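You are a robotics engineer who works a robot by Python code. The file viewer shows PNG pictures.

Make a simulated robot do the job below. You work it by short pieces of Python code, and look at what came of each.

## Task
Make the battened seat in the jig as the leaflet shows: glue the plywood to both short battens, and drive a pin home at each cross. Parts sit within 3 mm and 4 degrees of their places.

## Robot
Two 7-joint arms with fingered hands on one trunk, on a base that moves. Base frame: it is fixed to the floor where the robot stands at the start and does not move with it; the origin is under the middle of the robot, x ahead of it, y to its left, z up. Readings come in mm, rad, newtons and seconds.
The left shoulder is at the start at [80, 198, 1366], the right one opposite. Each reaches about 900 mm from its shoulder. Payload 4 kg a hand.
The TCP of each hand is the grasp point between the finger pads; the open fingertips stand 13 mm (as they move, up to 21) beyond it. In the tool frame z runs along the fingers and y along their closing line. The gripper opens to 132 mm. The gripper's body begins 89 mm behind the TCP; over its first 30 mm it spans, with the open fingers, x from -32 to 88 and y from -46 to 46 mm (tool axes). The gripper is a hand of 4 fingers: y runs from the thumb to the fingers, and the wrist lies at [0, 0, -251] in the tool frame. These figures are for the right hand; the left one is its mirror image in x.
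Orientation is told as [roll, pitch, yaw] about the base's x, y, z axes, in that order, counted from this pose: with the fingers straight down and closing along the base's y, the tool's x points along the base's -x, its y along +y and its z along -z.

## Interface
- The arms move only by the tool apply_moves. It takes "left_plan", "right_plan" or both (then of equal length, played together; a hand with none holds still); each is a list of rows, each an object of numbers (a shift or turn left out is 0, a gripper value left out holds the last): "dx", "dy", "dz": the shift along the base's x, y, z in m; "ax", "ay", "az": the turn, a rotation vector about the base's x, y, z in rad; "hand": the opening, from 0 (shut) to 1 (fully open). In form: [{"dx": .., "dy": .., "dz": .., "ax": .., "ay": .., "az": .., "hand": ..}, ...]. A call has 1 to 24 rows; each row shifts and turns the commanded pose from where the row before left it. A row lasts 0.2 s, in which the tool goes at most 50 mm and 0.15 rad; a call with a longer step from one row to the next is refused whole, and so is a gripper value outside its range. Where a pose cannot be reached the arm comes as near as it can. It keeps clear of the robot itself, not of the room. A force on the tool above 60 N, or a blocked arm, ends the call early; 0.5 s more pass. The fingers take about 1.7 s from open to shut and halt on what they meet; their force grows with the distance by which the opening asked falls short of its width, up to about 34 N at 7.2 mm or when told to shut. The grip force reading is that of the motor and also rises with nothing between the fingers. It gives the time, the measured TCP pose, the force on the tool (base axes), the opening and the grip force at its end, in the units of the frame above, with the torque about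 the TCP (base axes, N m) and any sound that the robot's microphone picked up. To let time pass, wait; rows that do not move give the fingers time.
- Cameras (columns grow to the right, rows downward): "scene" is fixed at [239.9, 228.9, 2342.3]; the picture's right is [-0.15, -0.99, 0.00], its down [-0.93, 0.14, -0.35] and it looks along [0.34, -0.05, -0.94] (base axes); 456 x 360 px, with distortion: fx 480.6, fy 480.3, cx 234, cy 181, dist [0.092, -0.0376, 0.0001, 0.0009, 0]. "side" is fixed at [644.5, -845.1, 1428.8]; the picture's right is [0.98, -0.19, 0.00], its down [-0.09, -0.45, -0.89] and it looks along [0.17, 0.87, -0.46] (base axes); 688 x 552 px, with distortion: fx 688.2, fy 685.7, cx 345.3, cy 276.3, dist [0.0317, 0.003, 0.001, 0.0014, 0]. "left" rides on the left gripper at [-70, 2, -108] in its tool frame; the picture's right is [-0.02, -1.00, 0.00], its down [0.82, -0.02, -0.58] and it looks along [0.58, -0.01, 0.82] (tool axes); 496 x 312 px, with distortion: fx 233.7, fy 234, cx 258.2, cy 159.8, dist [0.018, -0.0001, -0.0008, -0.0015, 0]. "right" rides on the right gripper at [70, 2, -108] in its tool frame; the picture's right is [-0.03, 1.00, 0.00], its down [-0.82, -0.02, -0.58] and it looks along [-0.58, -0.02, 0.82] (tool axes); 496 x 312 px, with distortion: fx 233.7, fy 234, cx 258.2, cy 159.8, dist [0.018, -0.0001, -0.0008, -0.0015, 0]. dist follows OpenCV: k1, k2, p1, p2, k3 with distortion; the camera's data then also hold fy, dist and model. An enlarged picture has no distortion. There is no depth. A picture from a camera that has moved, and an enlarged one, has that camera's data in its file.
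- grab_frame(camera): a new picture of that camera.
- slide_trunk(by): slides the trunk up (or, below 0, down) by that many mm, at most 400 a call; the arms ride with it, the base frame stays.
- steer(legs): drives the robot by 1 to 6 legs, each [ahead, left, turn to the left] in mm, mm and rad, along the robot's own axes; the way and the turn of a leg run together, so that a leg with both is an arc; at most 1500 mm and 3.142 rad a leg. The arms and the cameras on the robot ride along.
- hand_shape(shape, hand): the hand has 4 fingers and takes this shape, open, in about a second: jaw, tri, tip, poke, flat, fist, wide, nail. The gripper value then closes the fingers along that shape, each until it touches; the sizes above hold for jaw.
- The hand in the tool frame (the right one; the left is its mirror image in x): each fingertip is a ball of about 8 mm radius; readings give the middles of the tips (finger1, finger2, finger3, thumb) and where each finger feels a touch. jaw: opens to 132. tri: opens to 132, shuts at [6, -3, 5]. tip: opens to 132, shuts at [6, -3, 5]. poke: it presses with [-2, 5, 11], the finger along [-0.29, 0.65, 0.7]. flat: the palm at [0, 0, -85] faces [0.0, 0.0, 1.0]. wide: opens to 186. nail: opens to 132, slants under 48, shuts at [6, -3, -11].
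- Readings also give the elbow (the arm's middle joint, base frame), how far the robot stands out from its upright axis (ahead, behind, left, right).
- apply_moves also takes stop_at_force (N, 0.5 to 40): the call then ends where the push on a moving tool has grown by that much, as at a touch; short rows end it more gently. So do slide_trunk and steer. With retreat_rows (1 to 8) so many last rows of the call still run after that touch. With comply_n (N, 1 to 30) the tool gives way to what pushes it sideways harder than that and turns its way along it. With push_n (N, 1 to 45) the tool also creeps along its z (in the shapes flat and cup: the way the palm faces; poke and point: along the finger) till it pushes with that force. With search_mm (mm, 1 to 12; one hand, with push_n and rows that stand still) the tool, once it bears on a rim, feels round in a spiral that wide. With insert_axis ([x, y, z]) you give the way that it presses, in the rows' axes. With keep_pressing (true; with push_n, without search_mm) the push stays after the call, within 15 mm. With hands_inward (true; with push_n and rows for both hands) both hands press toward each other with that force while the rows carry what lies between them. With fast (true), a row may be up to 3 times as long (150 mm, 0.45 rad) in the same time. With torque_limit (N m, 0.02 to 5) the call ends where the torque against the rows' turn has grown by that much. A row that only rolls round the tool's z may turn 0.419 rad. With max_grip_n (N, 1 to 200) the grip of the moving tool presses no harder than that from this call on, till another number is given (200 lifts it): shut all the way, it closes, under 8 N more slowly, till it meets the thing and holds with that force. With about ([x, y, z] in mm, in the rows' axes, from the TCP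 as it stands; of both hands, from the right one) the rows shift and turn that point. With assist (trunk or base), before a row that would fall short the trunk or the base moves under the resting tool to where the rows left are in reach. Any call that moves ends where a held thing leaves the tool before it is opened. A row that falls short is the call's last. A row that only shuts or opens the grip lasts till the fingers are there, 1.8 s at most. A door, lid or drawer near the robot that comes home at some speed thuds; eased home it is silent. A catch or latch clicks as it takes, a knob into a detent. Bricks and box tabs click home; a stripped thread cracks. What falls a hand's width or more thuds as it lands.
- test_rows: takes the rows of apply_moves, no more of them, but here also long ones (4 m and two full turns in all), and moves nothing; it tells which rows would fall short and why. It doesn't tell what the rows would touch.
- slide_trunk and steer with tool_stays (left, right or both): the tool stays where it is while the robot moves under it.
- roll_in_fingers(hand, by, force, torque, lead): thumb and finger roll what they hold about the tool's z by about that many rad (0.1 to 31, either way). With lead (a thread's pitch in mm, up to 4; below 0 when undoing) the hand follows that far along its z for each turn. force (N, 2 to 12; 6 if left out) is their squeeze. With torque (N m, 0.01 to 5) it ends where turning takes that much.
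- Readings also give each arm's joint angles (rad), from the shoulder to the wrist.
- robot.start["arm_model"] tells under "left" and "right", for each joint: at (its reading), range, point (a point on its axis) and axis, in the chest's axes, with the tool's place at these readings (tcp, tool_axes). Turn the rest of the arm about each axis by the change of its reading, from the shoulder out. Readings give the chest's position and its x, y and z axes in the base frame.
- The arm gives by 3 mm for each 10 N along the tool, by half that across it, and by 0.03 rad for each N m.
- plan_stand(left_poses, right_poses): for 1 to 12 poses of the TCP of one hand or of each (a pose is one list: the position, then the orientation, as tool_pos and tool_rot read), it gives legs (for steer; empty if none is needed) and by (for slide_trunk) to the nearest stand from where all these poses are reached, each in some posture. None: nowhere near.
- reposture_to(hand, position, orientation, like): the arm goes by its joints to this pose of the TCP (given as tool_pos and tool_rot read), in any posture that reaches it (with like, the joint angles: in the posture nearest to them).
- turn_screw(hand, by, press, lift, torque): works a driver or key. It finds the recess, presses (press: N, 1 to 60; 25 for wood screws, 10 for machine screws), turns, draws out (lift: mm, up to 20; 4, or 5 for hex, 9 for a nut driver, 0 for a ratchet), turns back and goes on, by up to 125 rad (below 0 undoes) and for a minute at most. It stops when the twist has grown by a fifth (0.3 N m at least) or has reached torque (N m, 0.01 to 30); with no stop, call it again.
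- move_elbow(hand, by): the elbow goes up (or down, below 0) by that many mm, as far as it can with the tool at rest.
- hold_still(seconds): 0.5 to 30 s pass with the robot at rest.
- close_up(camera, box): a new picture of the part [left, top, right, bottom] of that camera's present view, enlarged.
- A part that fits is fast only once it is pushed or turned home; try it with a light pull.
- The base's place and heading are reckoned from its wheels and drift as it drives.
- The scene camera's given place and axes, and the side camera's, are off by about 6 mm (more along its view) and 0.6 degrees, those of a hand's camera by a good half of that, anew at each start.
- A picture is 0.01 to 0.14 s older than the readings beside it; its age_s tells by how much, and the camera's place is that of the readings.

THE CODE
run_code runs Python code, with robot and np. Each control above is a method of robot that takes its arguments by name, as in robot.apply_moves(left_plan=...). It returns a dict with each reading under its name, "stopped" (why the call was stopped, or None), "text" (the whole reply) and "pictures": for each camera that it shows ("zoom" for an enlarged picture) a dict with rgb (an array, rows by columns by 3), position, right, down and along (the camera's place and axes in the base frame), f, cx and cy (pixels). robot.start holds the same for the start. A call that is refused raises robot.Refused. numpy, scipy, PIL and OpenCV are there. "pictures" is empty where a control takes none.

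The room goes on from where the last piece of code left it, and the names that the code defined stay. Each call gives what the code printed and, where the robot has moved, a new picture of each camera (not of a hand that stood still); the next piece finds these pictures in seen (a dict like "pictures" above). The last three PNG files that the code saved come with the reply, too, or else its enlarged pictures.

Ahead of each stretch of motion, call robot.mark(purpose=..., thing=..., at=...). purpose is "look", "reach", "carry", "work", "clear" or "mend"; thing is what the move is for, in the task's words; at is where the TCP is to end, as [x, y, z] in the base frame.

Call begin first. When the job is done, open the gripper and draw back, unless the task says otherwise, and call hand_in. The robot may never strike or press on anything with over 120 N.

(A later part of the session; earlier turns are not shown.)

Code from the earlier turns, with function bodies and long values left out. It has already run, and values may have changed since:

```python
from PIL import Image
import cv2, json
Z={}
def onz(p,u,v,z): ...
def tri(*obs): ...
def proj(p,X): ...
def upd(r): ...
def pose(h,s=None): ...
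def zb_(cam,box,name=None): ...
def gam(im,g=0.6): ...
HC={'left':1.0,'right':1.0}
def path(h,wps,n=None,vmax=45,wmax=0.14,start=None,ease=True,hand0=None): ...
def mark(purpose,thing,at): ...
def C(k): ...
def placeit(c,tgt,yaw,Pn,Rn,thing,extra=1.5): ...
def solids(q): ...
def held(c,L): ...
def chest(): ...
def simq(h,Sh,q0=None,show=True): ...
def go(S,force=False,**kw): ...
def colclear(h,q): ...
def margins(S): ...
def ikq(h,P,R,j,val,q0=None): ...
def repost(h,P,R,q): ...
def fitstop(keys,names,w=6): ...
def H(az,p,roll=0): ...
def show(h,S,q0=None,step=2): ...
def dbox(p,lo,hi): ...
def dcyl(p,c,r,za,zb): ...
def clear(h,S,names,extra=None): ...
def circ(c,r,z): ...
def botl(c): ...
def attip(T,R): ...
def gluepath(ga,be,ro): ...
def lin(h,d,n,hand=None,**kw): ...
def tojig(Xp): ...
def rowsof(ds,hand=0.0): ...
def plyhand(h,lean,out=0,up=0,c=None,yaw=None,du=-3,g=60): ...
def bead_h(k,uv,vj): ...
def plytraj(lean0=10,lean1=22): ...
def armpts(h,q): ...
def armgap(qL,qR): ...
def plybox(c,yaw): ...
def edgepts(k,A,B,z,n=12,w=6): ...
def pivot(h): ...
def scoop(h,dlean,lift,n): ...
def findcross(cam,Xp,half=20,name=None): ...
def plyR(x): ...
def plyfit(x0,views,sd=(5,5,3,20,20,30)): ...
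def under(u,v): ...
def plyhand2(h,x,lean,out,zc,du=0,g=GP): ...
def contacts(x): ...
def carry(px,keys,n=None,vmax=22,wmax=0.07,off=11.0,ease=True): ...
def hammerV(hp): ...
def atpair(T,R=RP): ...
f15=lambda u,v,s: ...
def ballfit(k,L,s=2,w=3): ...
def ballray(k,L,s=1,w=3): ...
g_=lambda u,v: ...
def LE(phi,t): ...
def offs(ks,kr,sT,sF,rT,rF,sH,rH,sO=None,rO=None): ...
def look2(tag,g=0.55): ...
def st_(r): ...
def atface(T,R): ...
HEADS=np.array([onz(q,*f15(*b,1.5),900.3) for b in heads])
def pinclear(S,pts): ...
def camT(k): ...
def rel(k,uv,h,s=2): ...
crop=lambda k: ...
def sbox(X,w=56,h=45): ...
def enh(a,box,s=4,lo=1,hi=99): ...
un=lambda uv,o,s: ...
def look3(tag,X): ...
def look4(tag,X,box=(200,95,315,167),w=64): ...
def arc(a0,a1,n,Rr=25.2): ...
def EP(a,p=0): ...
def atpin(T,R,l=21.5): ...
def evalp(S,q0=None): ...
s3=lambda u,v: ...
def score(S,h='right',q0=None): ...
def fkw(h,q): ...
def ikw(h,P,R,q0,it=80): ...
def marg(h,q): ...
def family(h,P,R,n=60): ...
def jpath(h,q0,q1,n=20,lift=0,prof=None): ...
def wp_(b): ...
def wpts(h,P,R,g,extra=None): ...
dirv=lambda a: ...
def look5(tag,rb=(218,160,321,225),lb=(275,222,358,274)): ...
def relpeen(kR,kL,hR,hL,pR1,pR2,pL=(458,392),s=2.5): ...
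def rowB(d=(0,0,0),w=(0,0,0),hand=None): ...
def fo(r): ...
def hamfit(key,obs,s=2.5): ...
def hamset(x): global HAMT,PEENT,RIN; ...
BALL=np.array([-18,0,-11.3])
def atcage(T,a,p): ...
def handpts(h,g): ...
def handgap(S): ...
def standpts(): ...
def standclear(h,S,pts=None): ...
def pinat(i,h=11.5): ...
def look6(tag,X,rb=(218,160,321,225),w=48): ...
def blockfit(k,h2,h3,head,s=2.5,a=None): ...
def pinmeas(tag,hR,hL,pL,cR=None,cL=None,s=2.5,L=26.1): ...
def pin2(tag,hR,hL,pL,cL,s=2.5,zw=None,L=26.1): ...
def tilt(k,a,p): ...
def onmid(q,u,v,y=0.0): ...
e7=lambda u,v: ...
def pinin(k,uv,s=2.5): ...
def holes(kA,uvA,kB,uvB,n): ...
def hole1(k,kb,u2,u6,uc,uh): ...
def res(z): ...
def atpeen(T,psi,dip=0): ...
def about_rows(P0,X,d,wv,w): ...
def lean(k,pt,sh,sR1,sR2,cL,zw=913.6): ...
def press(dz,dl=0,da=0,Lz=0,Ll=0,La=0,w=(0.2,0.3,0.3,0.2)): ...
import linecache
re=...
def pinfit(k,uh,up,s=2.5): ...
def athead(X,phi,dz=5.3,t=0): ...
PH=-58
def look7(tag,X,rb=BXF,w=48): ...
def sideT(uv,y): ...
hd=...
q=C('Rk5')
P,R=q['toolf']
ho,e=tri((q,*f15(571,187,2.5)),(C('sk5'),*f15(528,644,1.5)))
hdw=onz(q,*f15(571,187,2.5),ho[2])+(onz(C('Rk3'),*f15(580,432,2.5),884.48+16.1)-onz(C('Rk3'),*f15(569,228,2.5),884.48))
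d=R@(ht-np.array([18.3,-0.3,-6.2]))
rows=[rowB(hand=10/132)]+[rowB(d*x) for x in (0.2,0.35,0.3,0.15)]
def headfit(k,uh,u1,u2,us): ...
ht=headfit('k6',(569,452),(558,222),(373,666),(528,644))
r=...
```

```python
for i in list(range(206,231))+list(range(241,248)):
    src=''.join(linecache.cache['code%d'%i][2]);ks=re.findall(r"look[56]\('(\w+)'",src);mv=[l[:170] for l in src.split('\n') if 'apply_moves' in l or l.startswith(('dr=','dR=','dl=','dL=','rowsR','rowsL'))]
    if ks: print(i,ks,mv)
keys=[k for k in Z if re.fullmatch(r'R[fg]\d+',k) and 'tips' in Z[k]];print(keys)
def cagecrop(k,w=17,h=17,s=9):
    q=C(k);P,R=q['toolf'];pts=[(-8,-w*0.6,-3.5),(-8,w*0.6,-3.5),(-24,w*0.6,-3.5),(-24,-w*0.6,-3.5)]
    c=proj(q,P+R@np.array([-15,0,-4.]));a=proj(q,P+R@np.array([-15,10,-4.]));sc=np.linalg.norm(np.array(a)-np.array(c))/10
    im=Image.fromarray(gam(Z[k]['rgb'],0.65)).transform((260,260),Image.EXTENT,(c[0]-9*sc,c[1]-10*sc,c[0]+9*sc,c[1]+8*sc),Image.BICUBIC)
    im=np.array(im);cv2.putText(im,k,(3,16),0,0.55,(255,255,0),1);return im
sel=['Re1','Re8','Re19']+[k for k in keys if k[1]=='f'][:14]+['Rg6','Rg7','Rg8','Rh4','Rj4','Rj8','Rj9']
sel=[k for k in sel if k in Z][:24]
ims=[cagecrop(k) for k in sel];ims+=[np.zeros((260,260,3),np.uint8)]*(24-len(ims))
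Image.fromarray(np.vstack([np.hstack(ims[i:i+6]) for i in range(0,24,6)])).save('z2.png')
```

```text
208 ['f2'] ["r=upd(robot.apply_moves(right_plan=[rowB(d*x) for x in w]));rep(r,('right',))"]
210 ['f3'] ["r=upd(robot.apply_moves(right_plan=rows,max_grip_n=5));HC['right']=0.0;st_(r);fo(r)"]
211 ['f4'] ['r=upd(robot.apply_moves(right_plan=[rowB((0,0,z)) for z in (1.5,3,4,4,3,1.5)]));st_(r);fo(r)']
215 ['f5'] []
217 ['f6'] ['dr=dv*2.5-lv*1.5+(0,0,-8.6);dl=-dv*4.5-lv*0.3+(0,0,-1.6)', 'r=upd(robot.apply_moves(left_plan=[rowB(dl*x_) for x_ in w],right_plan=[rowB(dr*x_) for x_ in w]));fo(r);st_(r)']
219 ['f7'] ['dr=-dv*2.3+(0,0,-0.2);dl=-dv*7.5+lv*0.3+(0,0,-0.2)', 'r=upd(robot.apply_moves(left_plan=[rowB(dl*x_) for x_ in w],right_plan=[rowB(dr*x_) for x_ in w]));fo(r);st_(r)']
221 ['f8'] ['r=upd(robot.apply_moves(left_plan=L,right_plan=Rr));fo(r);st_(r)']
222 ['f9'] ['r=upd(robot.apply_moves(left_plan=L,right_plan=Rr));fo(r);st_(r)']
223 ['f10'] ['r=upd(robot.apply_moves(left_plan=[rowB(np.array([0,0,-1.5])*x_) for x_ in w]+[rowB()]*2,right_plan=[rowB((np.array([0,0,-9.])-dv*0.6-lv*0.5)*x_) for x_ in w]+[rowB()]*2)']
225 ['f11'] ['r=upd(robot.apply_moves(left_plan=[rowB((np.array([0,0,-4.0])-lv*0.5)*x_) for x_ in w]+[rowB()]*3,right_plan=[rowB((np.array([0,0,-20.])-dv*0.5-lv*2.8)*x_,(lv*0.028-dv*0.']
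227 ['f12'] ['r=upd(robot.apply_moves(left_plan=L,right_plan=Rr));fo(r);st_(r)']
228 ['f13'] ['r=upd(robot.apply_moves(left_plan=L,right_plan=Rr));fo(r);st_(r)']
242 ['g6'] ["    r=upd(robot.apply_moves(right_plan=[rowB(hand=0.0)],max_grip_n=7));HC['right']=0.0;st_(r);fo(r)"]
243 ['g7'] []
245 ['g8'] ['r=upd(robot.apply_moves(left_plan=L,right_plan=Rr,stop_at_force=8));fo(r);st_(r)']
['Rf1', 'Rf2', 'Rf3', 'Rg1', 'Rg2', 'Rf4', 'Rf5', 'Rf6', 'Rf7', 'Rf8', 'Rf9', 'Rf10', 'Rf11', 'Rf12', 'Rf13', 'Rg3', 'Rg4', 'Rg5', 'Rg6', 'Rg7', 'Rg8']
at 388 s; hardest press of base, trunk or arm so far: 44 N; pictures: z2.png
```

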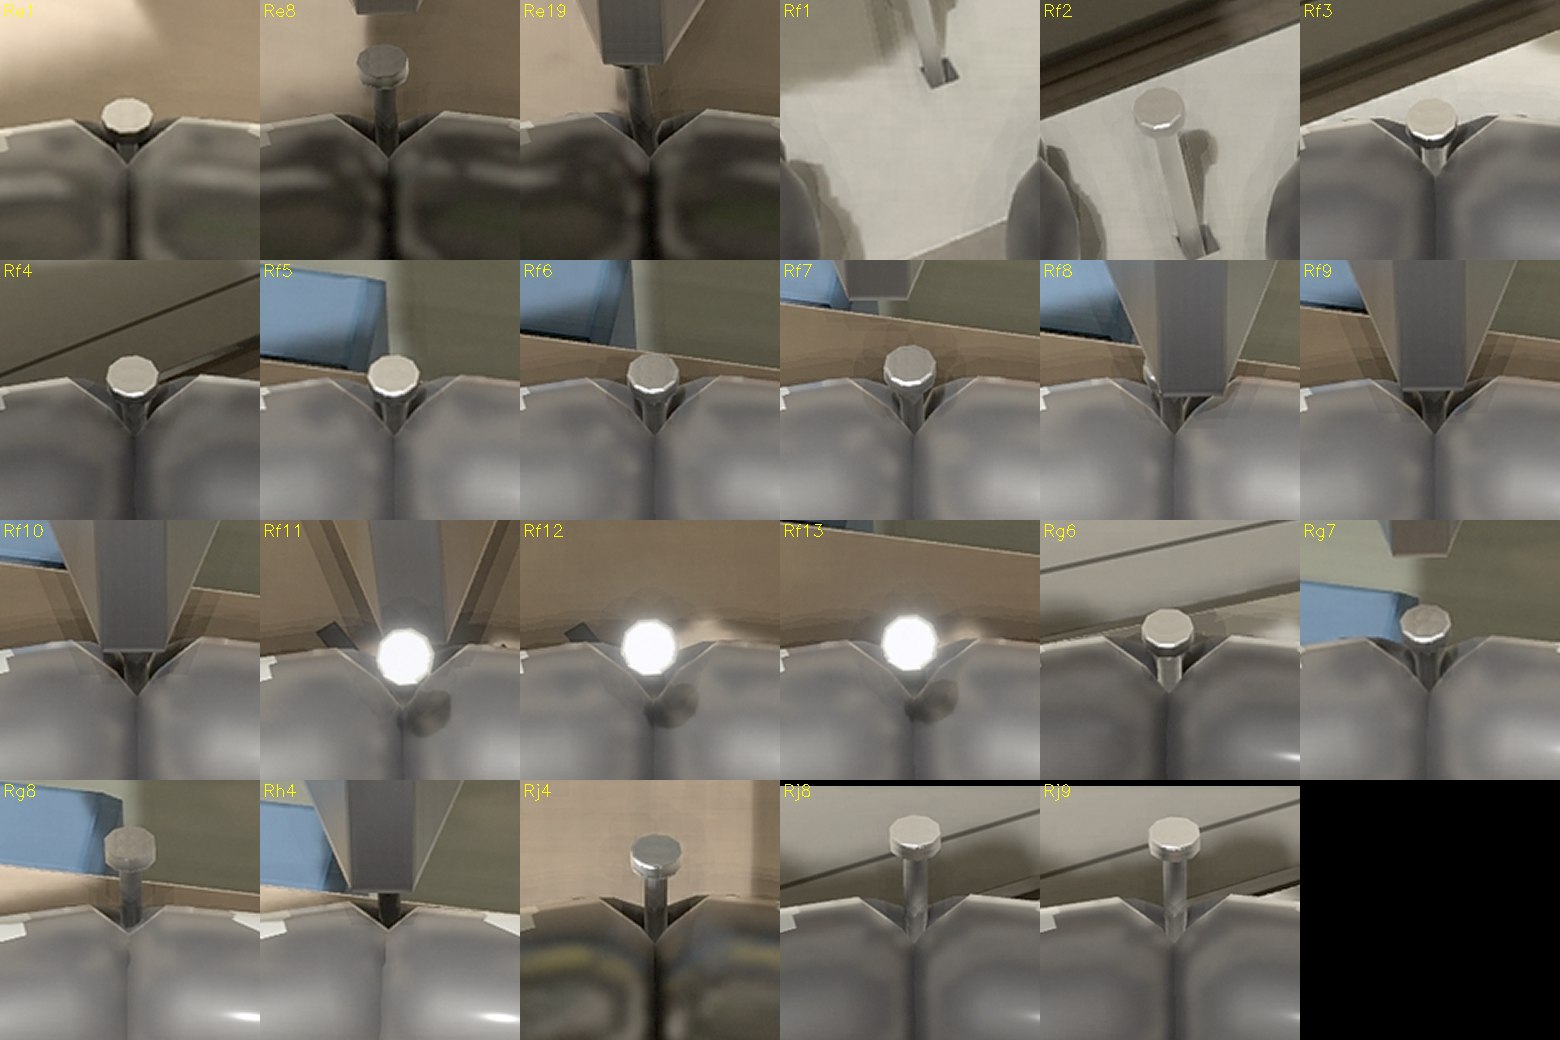

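```python
q=C('Rk7');P,R=q['toolf']
ho,e=tri((q,*f15(561,170,2.5)),(C('sk7'),*f15(566,656,1.5)));hd,e2=tri((q,*f15(568,283,2.5)),(C('sk7'),*f15(625,457,1.5)));print(ho,e,hd,e2)
AB,PB=-17,10;db,lb_=dirv(AB),dirv(AB+90)
T=ho+(hd-ho)*0.62;T[2]=ho[2]+10.2+14
Pp,Rp=atcage(T+db*0.5,AB,PB)
PR0,RR0=pose('right')
W=[(PR0+(-3,3,16),LE(PH,-2)),((905,-345,937),LE(-34,-42)),(Pp+(-2,0.5,5),EP(AB-1,14)),(Pp,Rp)]
SR=path('right',W);SR=[(p,R_,0.0 if i==0 else 12/132) for i,(p,R_,_) in enumerate(SR)];S={'right':SR}
allp=np.vstack([np.c_[np.tile(p[:2],(3,1)),[890,895,900]] for p in [hd]+list(HEADS[2:])])
print(len(SR),standclear('right',SR,allp),standclear('right',SR).min(),clear('right',SR,['leaflet','bench','jig']))
print(clear('right',[(Pp-(0,0,14),Rp,12/132)],['top','leaflet','bench','jig','fences']))
mark('mend','pin, by its shank',Pp-(0,0,14))
r=upd(robot.apply_moves(right_plan=[rowB(-RR0[:,0]*1.0+(0,0,1.0),hand=12/132)]));HC['right']=12/132
SR=path('right',W);S={'right':SR}
r=go(S);st_(r)
look6('l0',ho,rb=(196,160,336,248),w=64)
Z['Rl0b']=zb_('right',[360,110,496,196]);Image.fromarray(gam(Z['Rl0b']['rgb'],1.0)).resize((1240,780),Image.BICUBIC).save('z3.png')
```

```text
[ 918.1  -360.89  884.69] [0.4, 0.4] [ 919.   -363.19  900.93] [0.5, 0.5]
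14 [ 0 17 27 35 41 45 47 44 38 30 22 14  9  6] 80 {'leaflet': array([12, 23, 32, 41, 46, 50, 53, 56, 58, 57, 51, 45, 40, 36]), 'bench': array([27, 43, 49, 54, 57, 58, 57, 55, 52, 48, 44, 39, 29, 19]), 'jig': array([80, 76, 75, 75, 73, 71, 67, 61, 56, 51, 48, 47, 29, 17])}
{'top': array([16]), 'leaflet': array([30]), 'bench': array([5]), 'jig': array([7]), 'fences': array([14])}
right end [-0.19, -0.2, 0.34, 1.32, 1.58, 0.57, -0.23] min [-0.27, -0.3, 0.34, 0.63, 1.58, 0.57, -1.26] max [-0.03, 0.39, 0.87, 1.32, 2.45, 2.09, -0.23] err 0.001
  column clearance 52
t 391.9 stopped None
right [ 927.28 -363.75  923.5 ] rpy [ -0.11  79.7  162.98] F [-0.12 -0.49 -0.5 ] T [-0.02, -0.03, 0.01] gap 11.3 grip 0.0 q [-0.188, -0.211, 0.353, 1.319, 1.602, 0.559, -0.244]
  > left_touch: [[-18.2, 11.5, 4.1], [18.3, 13.4, 3.5], [18.5, -11.2, 3.8], [-19.6, -11.2, 4.6]]
  > right joints allow a turn about the tool's z of: [3.316, -3.491]
  > hardest press of base, trunk or arm so far: 44 N
  > stops so far: 3
391.9 gap 11.3 grip 0.0 [[18.5, 13.9, -9.1], [-17.8, 14.1, -10.4], [-17.6, -13.6, -11.6], [19.5, -13.8, -11.3]] None
[ 926.18 -363.41  923.6 ]
at 392 s; hardest press of base, trunk or arm so far: 44 N; pictures: scene, right, side, z2.png, z1.png, z3.png
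```

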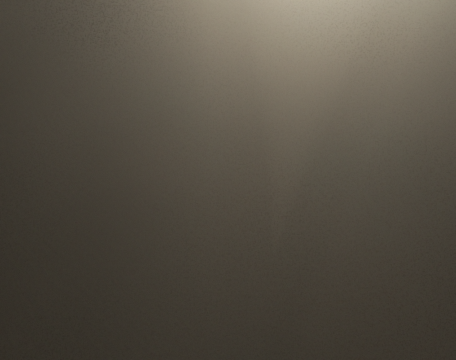

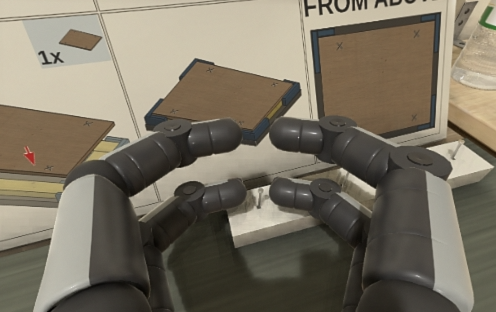

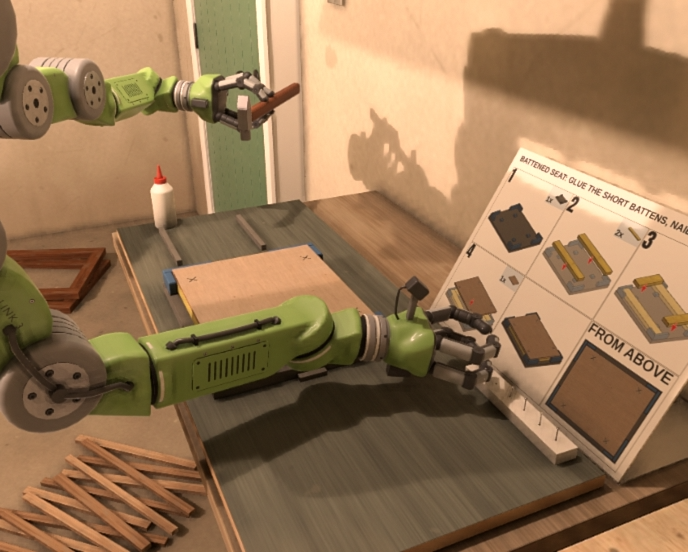

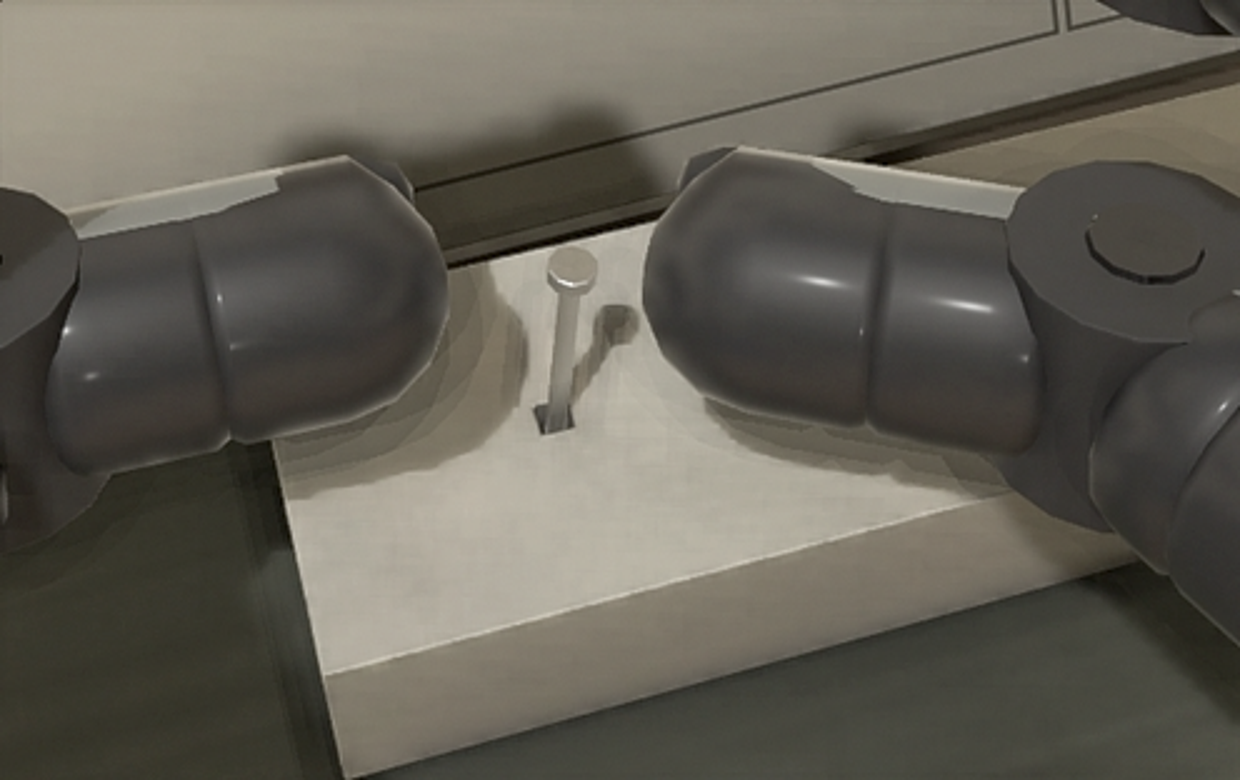

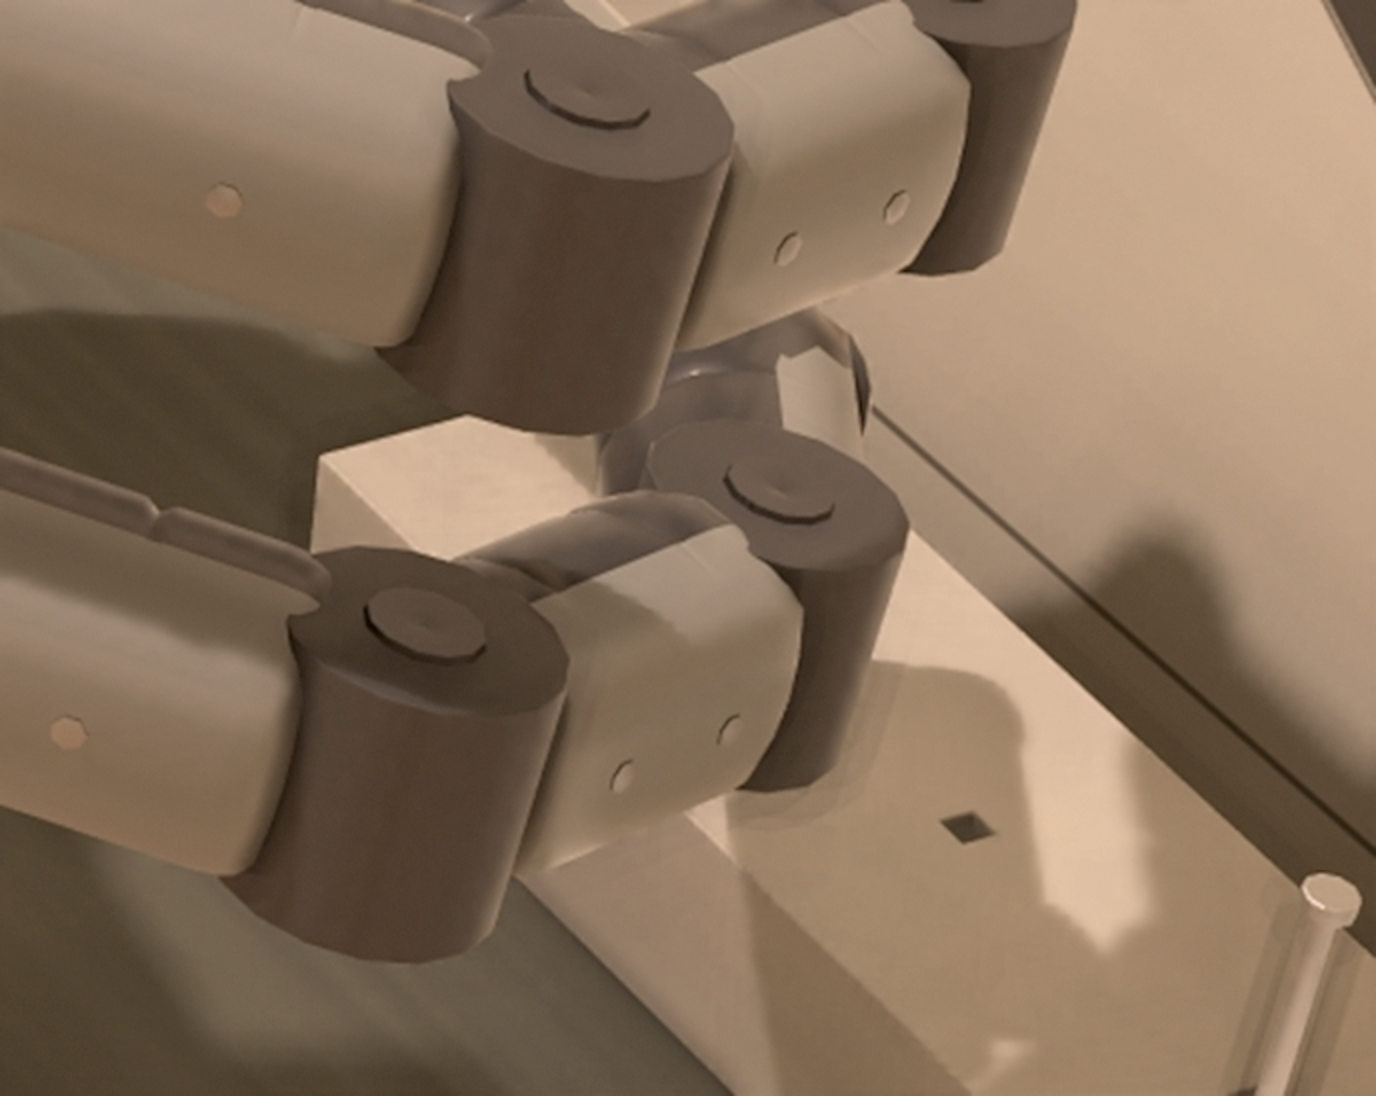

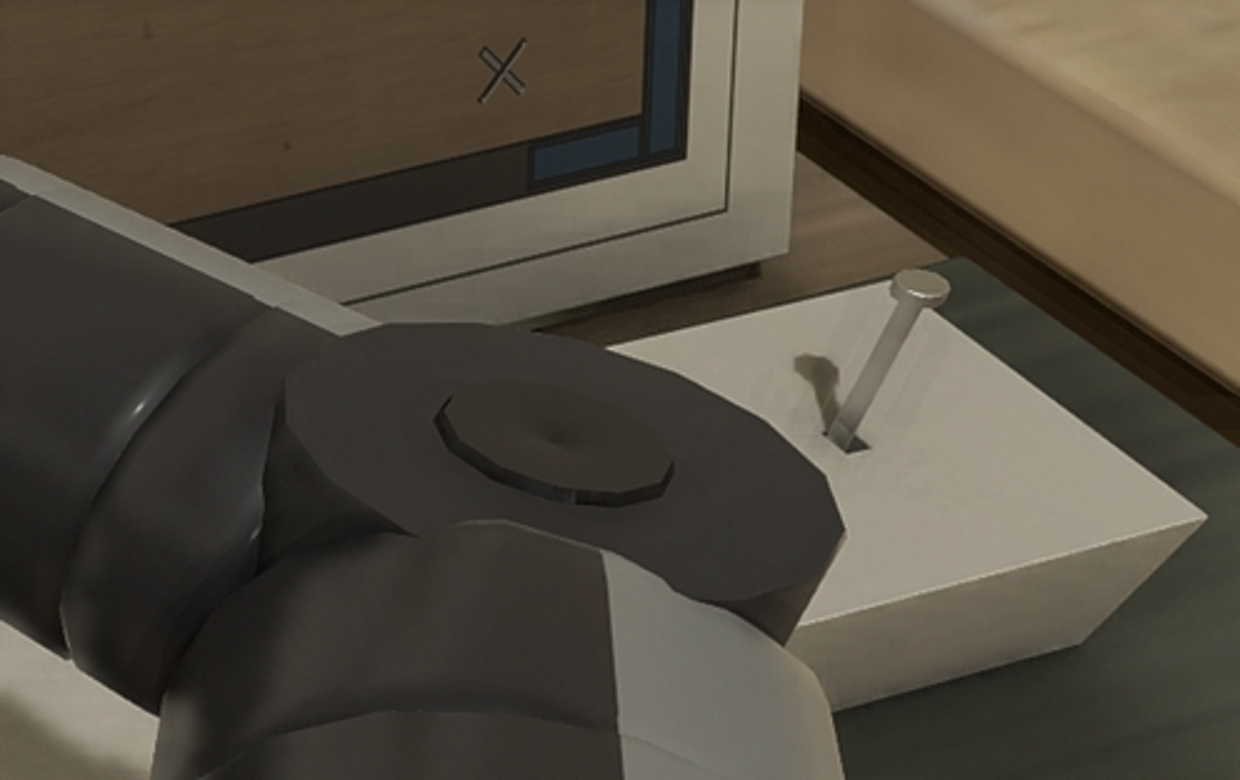

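```python
def pickfit(k,u1,uh,u6,n,a):
    q=C(k);P,R=q['toolf'];A,B=holes(k,u1,k+'b',u6,n);zb=A[2]-0.7
    A=onz(q,*f15(*u1,2.5),zb);Hd=onz(q,*f15(*uh,2.5),zb+16.1);bc=P+R@BALL;d_,l_=dirv(a),dirv(a+90);hc=bc[2]-zb;ax=A+(Hd-A)*10.2/16.1
    print('zb %.2f hc %.2f | hole along %.2f left %.2f | head along %.2f left %.2f | axis along %.2f left %.2f'%(zb,hc,(A-bc)@d_,(A-bc)@l_,(Hd-bc)@d_,(Hd-bc)@l_,(ax-bc)@d_,(ax-bc)@l_),np.round(A,1),np.round(B,1))
    return hc,(ax-bc)@d_,((ax+A)/2-bc)@l_
hc,al,lf=pickfit('Rl0',(553,418),(572,267),(847,440),5,AB)
d=db*(al-6.6)+lb_*lf+(0,0,10.3-hc);print(d)
w=[0.25,0.35,0.25,0.1,0.05];wz=[0.12,0.3,0.33,0.18,0.07]
r=upd(robot.apply_moves(right_plan=[rowB(np.r_[d[:2]*a,d[2]*b]) for a,b in zip(w,wz)]+[rowB()]*2));st_(r);fo(r)
Z['Rl1']=zb_('right',[215,160,317,224]);Image.fromarray(gam(Z['Rl1']['rgb'],0.9)).resize((1240,780),Image.BICUBIC).save('z2.png')
Z['Rl1b']=zb_('right',[360,100,496,186]);Image.fromarray(gam(Z['Rl1b']['rgb'],1.0)).resize((1240,780),Image.BICUBIC).save('z3.png')
```

```text
zb 884.52 hc 23.39 | hole along 6.68 left 0.21 | head along 8.03 left -1.46 | axis along 7.54 left -0.84 [ 918.9 -361.   884.5] [ 913.7 -510.8  885.2]
[  0.8   -0.58 -13.09]
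393.3 gap 11.3 grip 0.1 [[18.5, 13.9, -9.1], [-17.8, 14.1, -10.4], [-17.6, -13.6, -11.6], [19.5, -13.8, -11.3]] None
left Fmean [ 0.28  0.24 -2.51] F [-0.6  0.2 -2. ] T.dv 0.16 T.lv -0.14
right Fmean [-0.12  0.01  0.03] F [-1.1  0.6 -0.7] T.dv 0.02 T.lv 0.01
393.3 None []
at 393 s; hardest press of base, trunk or arm so far: 44 N; pictures: scene, right, side, z2.png, z3.png
```

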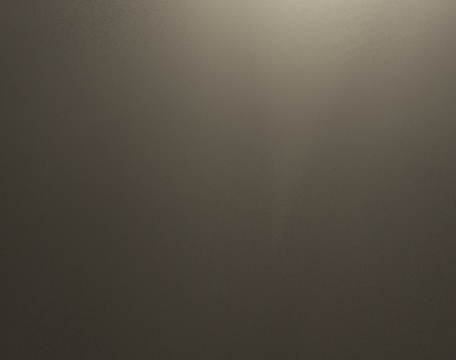

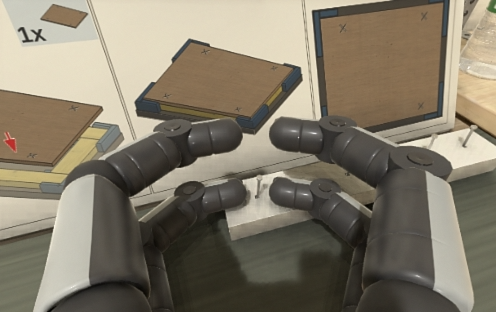

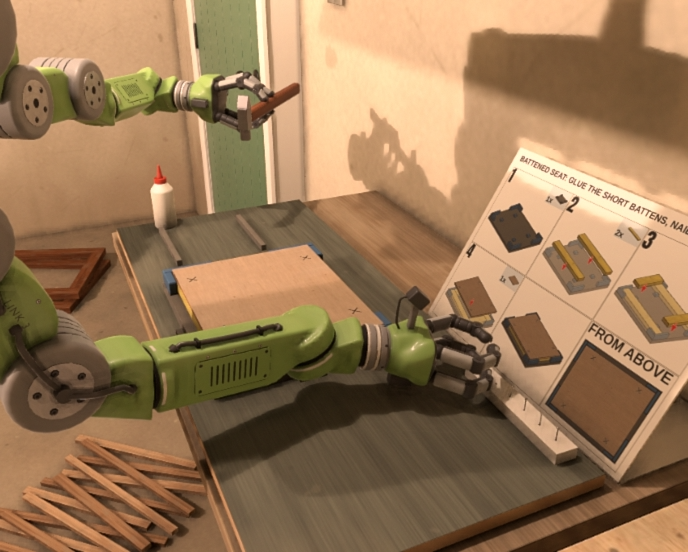

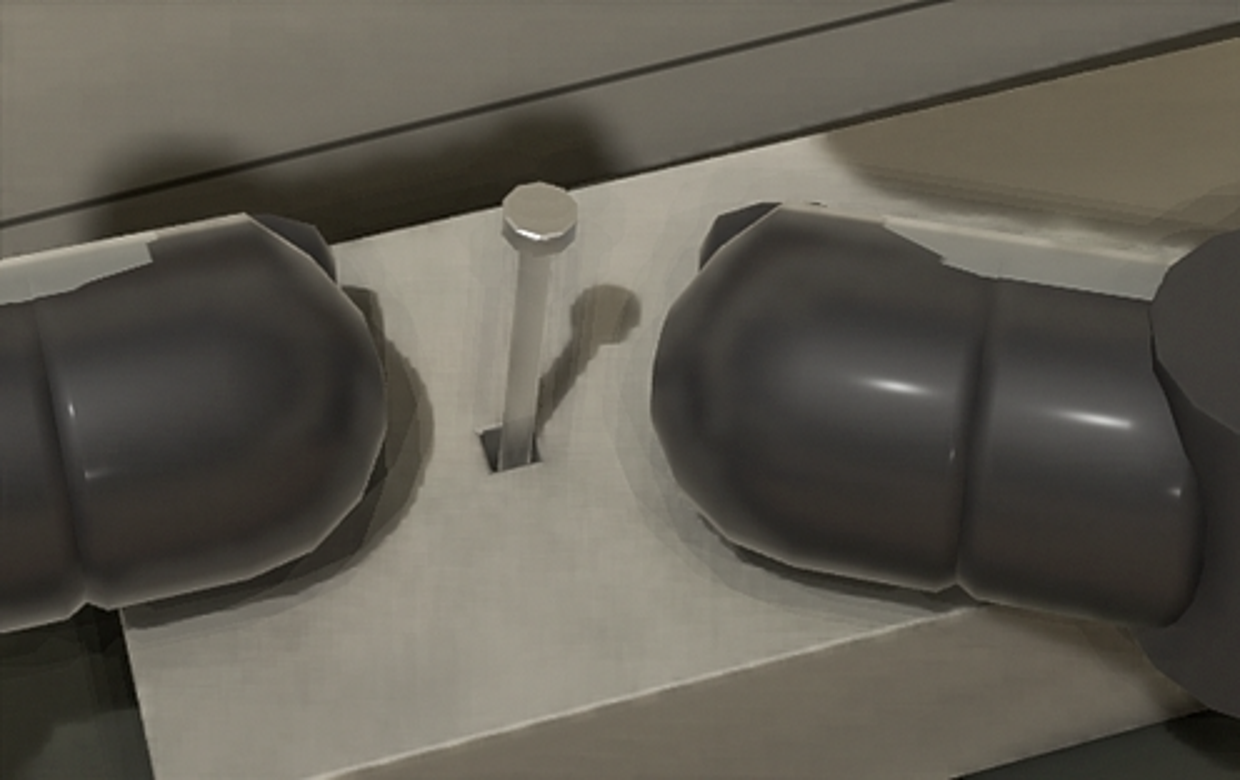

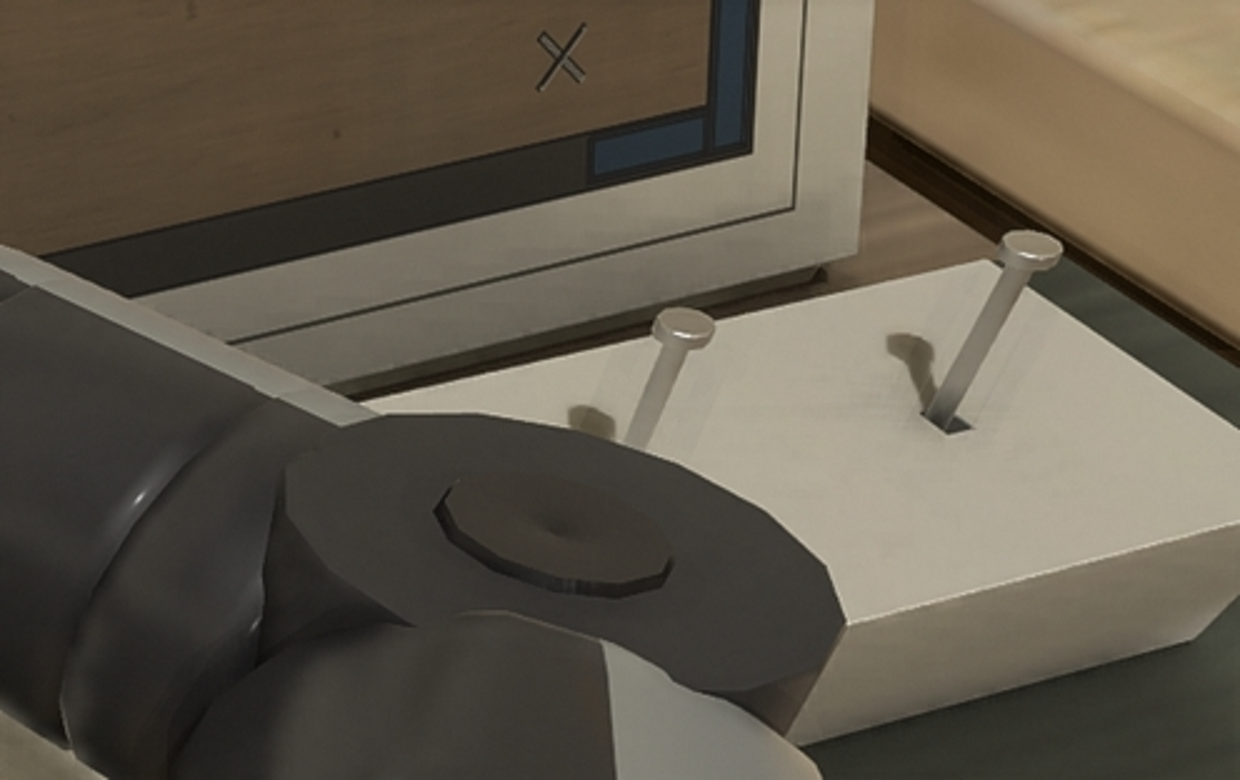

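```python
hc,al,lf=pickfit('Rl1',(509,445),(540,209),(946,421),5,AB)
if 5.6<al<7.5 and 9.3<hc<11.6:
    r=upd(robot.apply_moves(right_plan=[rowB(hand=0.0),rowB(),rowB(),rowB()],max_grip_n=5.3));HC['right']=0;st_(r);fo(r)
    Z['Rl2']=zb_('right',[215,150,317,214]);Image.fromarray(gam(Z['Rl2']['rgb'],0.8)).resize((1240,780),Image.BICUBIC).save('z2.png')
```

```text
zb 884.67 hc 10.11 | hole along 5.44 left 0.85 | head along 6.87 left -1.03 | axis along 6.35 left -0.34 [ 919.5 -361.8  884.7] [ 914.1 -511.6  885.4]
394.7 gap 0.1 grip 4.9 [[17.6, 6.2, -10.7], [-17.6, 5.9, -10.2], [-18.7, -6.3, -11.4], [18.7, -6.0, -10.5]] [None, [-19.2, -0.1, -5.6], [-19.2, -0.8, -5.4], None]
left Fmean [-0.11  0.21 -2.59] F [ 0.2  0.4 -2.9] T.dv 0.15 T.lv -0.11
right Fmean [-0.02 -0.26  0.35] F [-0.2  0.3  0.2] T.dv -0.01 T.lv -0.01
394.7 None []
at 395 s; hardest press of base, trunk or arm so far: 44 N; pictures: scene, right, side, z2.png
```

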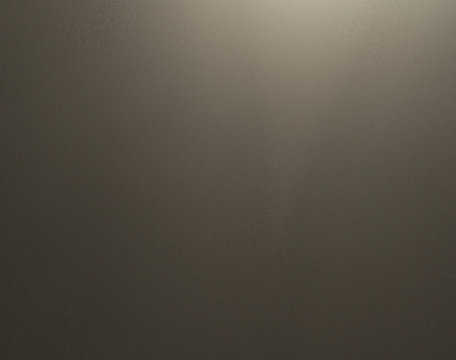

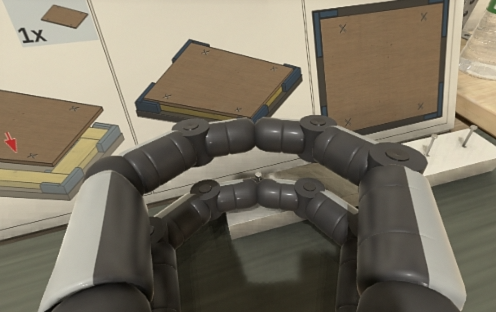

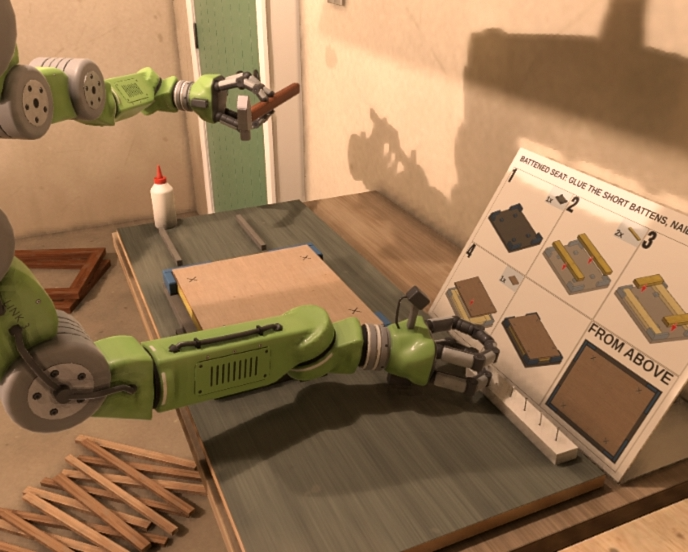

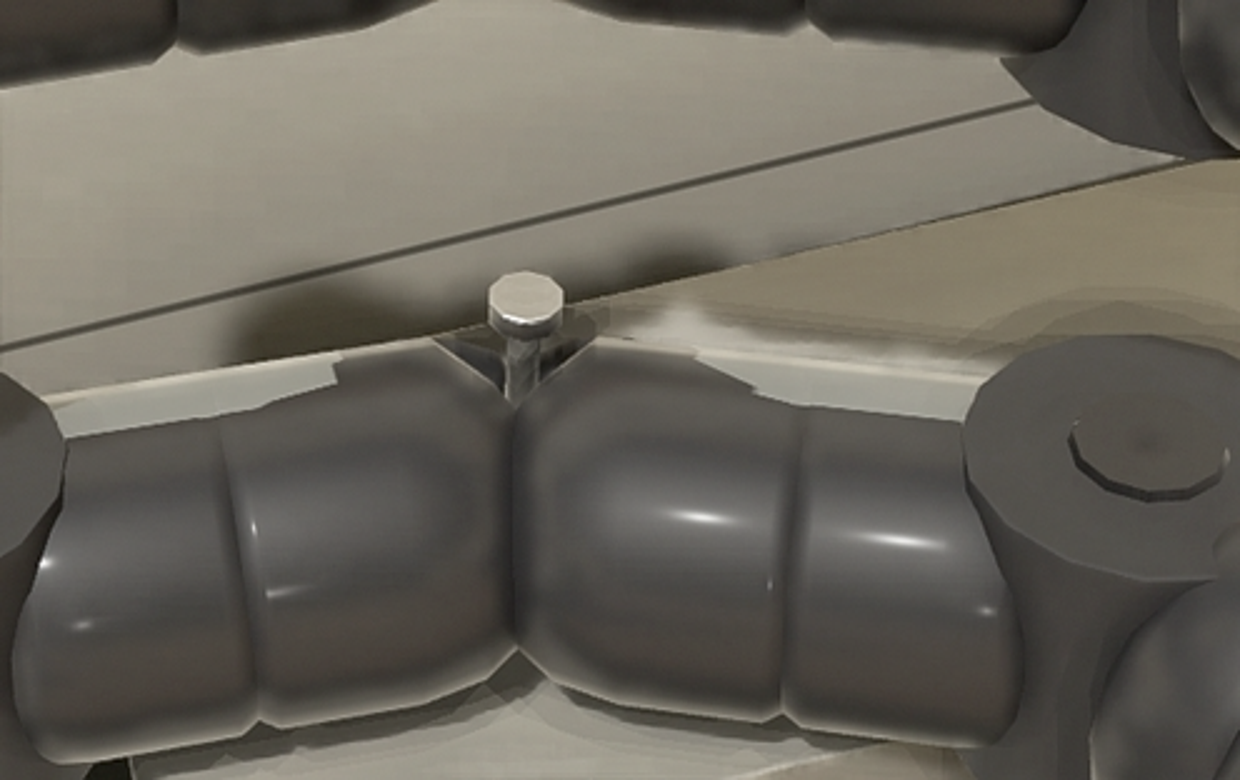

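```python
mark('carry','pin out of its block',pose('right')[0]+(0,0,17))
r=upd(robot.apply_moves(right_plan=[rowB((0,0,z)) for z in (1.5,3,4,4,3,1.5)]));st_(r);fo(r)
Z['Rl3']=zb_('right',[215,160,317,224]);Image.fromarray(gam(Z['Rl3']['rgb'],0.8)).resize((1240,780),Image.BICUBIC).save('z2.png')
Z['sl3']=zb_('side',sbox(ho+(0,0,15),56,45));Image.fromarray(gam(Z['sl3']['rgb'],0.65)).resize((1032,822),Image.BICUBIC).save('z1.png')
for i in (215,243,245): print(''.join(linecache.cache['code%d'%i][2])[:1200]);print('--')
```

```text
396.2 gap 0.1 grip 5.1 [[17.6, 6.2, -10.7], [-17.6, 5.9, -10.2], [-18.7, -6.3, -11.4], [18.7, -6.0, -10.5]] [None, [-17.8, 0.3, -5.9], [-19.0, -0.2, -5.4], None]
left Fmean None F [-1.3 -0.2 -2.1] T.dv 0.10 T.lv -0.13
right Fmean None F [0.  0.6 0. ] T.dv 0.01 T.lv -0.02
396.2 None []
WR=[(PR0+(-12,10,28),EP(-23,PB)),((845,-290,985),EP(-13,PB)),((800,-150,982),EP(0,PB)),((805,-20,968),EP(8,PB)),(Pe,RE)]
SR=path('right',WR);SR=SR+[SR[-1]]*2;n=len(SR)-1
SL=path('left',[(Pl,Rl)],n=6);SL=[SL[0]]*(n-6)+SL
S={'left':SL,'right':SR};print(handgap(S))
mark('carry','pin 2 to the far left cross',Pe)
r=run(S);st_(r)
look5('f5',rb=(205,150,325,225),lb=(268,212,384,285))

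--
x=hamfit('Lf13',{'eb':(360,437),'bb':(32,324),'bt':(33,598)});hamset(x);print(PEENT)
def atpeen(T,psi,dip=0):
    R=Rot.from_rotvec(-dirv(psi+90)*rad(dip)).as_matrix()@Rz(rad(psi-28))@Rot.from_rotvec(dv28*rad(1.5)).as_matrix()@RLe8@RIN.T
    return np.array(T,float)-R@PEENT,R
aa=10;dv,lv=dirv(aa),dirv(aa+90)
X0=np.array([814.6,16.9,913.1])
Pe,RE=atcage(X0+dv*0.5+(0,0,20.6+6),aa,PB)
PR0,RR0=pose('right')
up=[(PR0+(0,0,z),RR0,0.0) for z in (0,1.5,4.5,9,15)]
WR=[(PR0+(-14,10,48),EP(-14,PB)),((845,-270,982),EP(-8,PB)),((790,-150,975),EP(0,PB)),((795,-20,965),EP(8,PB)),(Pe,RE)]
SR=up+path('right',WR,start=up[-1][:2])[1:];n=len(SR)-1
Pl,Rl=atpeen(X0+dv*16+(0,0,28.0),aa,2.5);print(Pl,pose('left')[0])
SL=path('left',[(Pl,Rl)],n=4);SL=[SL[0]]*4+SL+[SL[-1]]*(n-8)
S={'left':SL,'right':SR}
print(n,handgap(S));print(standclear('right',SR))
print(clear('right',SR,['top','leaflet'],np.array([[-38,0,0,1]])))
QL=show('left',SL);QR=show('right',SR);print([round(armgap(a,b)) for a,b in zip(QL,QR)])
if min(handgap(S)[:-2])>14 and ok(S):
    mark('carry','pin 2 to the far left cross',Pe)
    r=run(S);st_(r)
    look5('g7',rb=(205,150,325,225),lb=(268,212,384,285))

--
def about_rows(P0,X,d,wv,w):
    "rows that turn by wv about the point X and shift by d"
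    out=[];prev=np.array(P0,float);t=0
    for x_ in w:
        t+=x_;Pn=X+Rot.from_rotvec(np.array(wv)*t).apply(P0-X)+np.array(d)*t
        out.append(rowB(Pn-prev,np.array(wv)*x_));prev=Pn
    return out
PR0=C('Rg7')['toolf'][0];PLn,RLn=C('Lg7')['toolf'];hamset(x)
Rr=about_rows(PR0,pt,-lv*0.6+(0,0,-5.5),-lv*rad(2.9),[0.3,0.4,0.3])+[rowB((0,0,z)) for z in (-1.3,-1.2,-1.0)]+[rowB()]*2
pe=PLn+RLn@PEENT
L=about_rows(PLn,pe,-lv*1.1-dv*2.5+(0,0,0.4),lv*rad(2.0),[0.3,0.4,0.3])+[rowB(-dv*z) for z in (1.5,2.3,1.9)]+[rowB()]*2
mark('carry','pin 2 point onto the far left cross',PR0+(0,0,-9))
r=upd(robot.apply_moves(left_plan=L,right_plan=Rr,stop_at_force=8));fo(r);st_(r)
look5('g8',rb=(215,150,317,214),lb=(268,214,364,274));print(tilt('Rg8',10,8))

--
at 396 s; hardest press of base, trunk or arm so far: 44 N; pictures: scene, right, side, z2.png, z1.png
```

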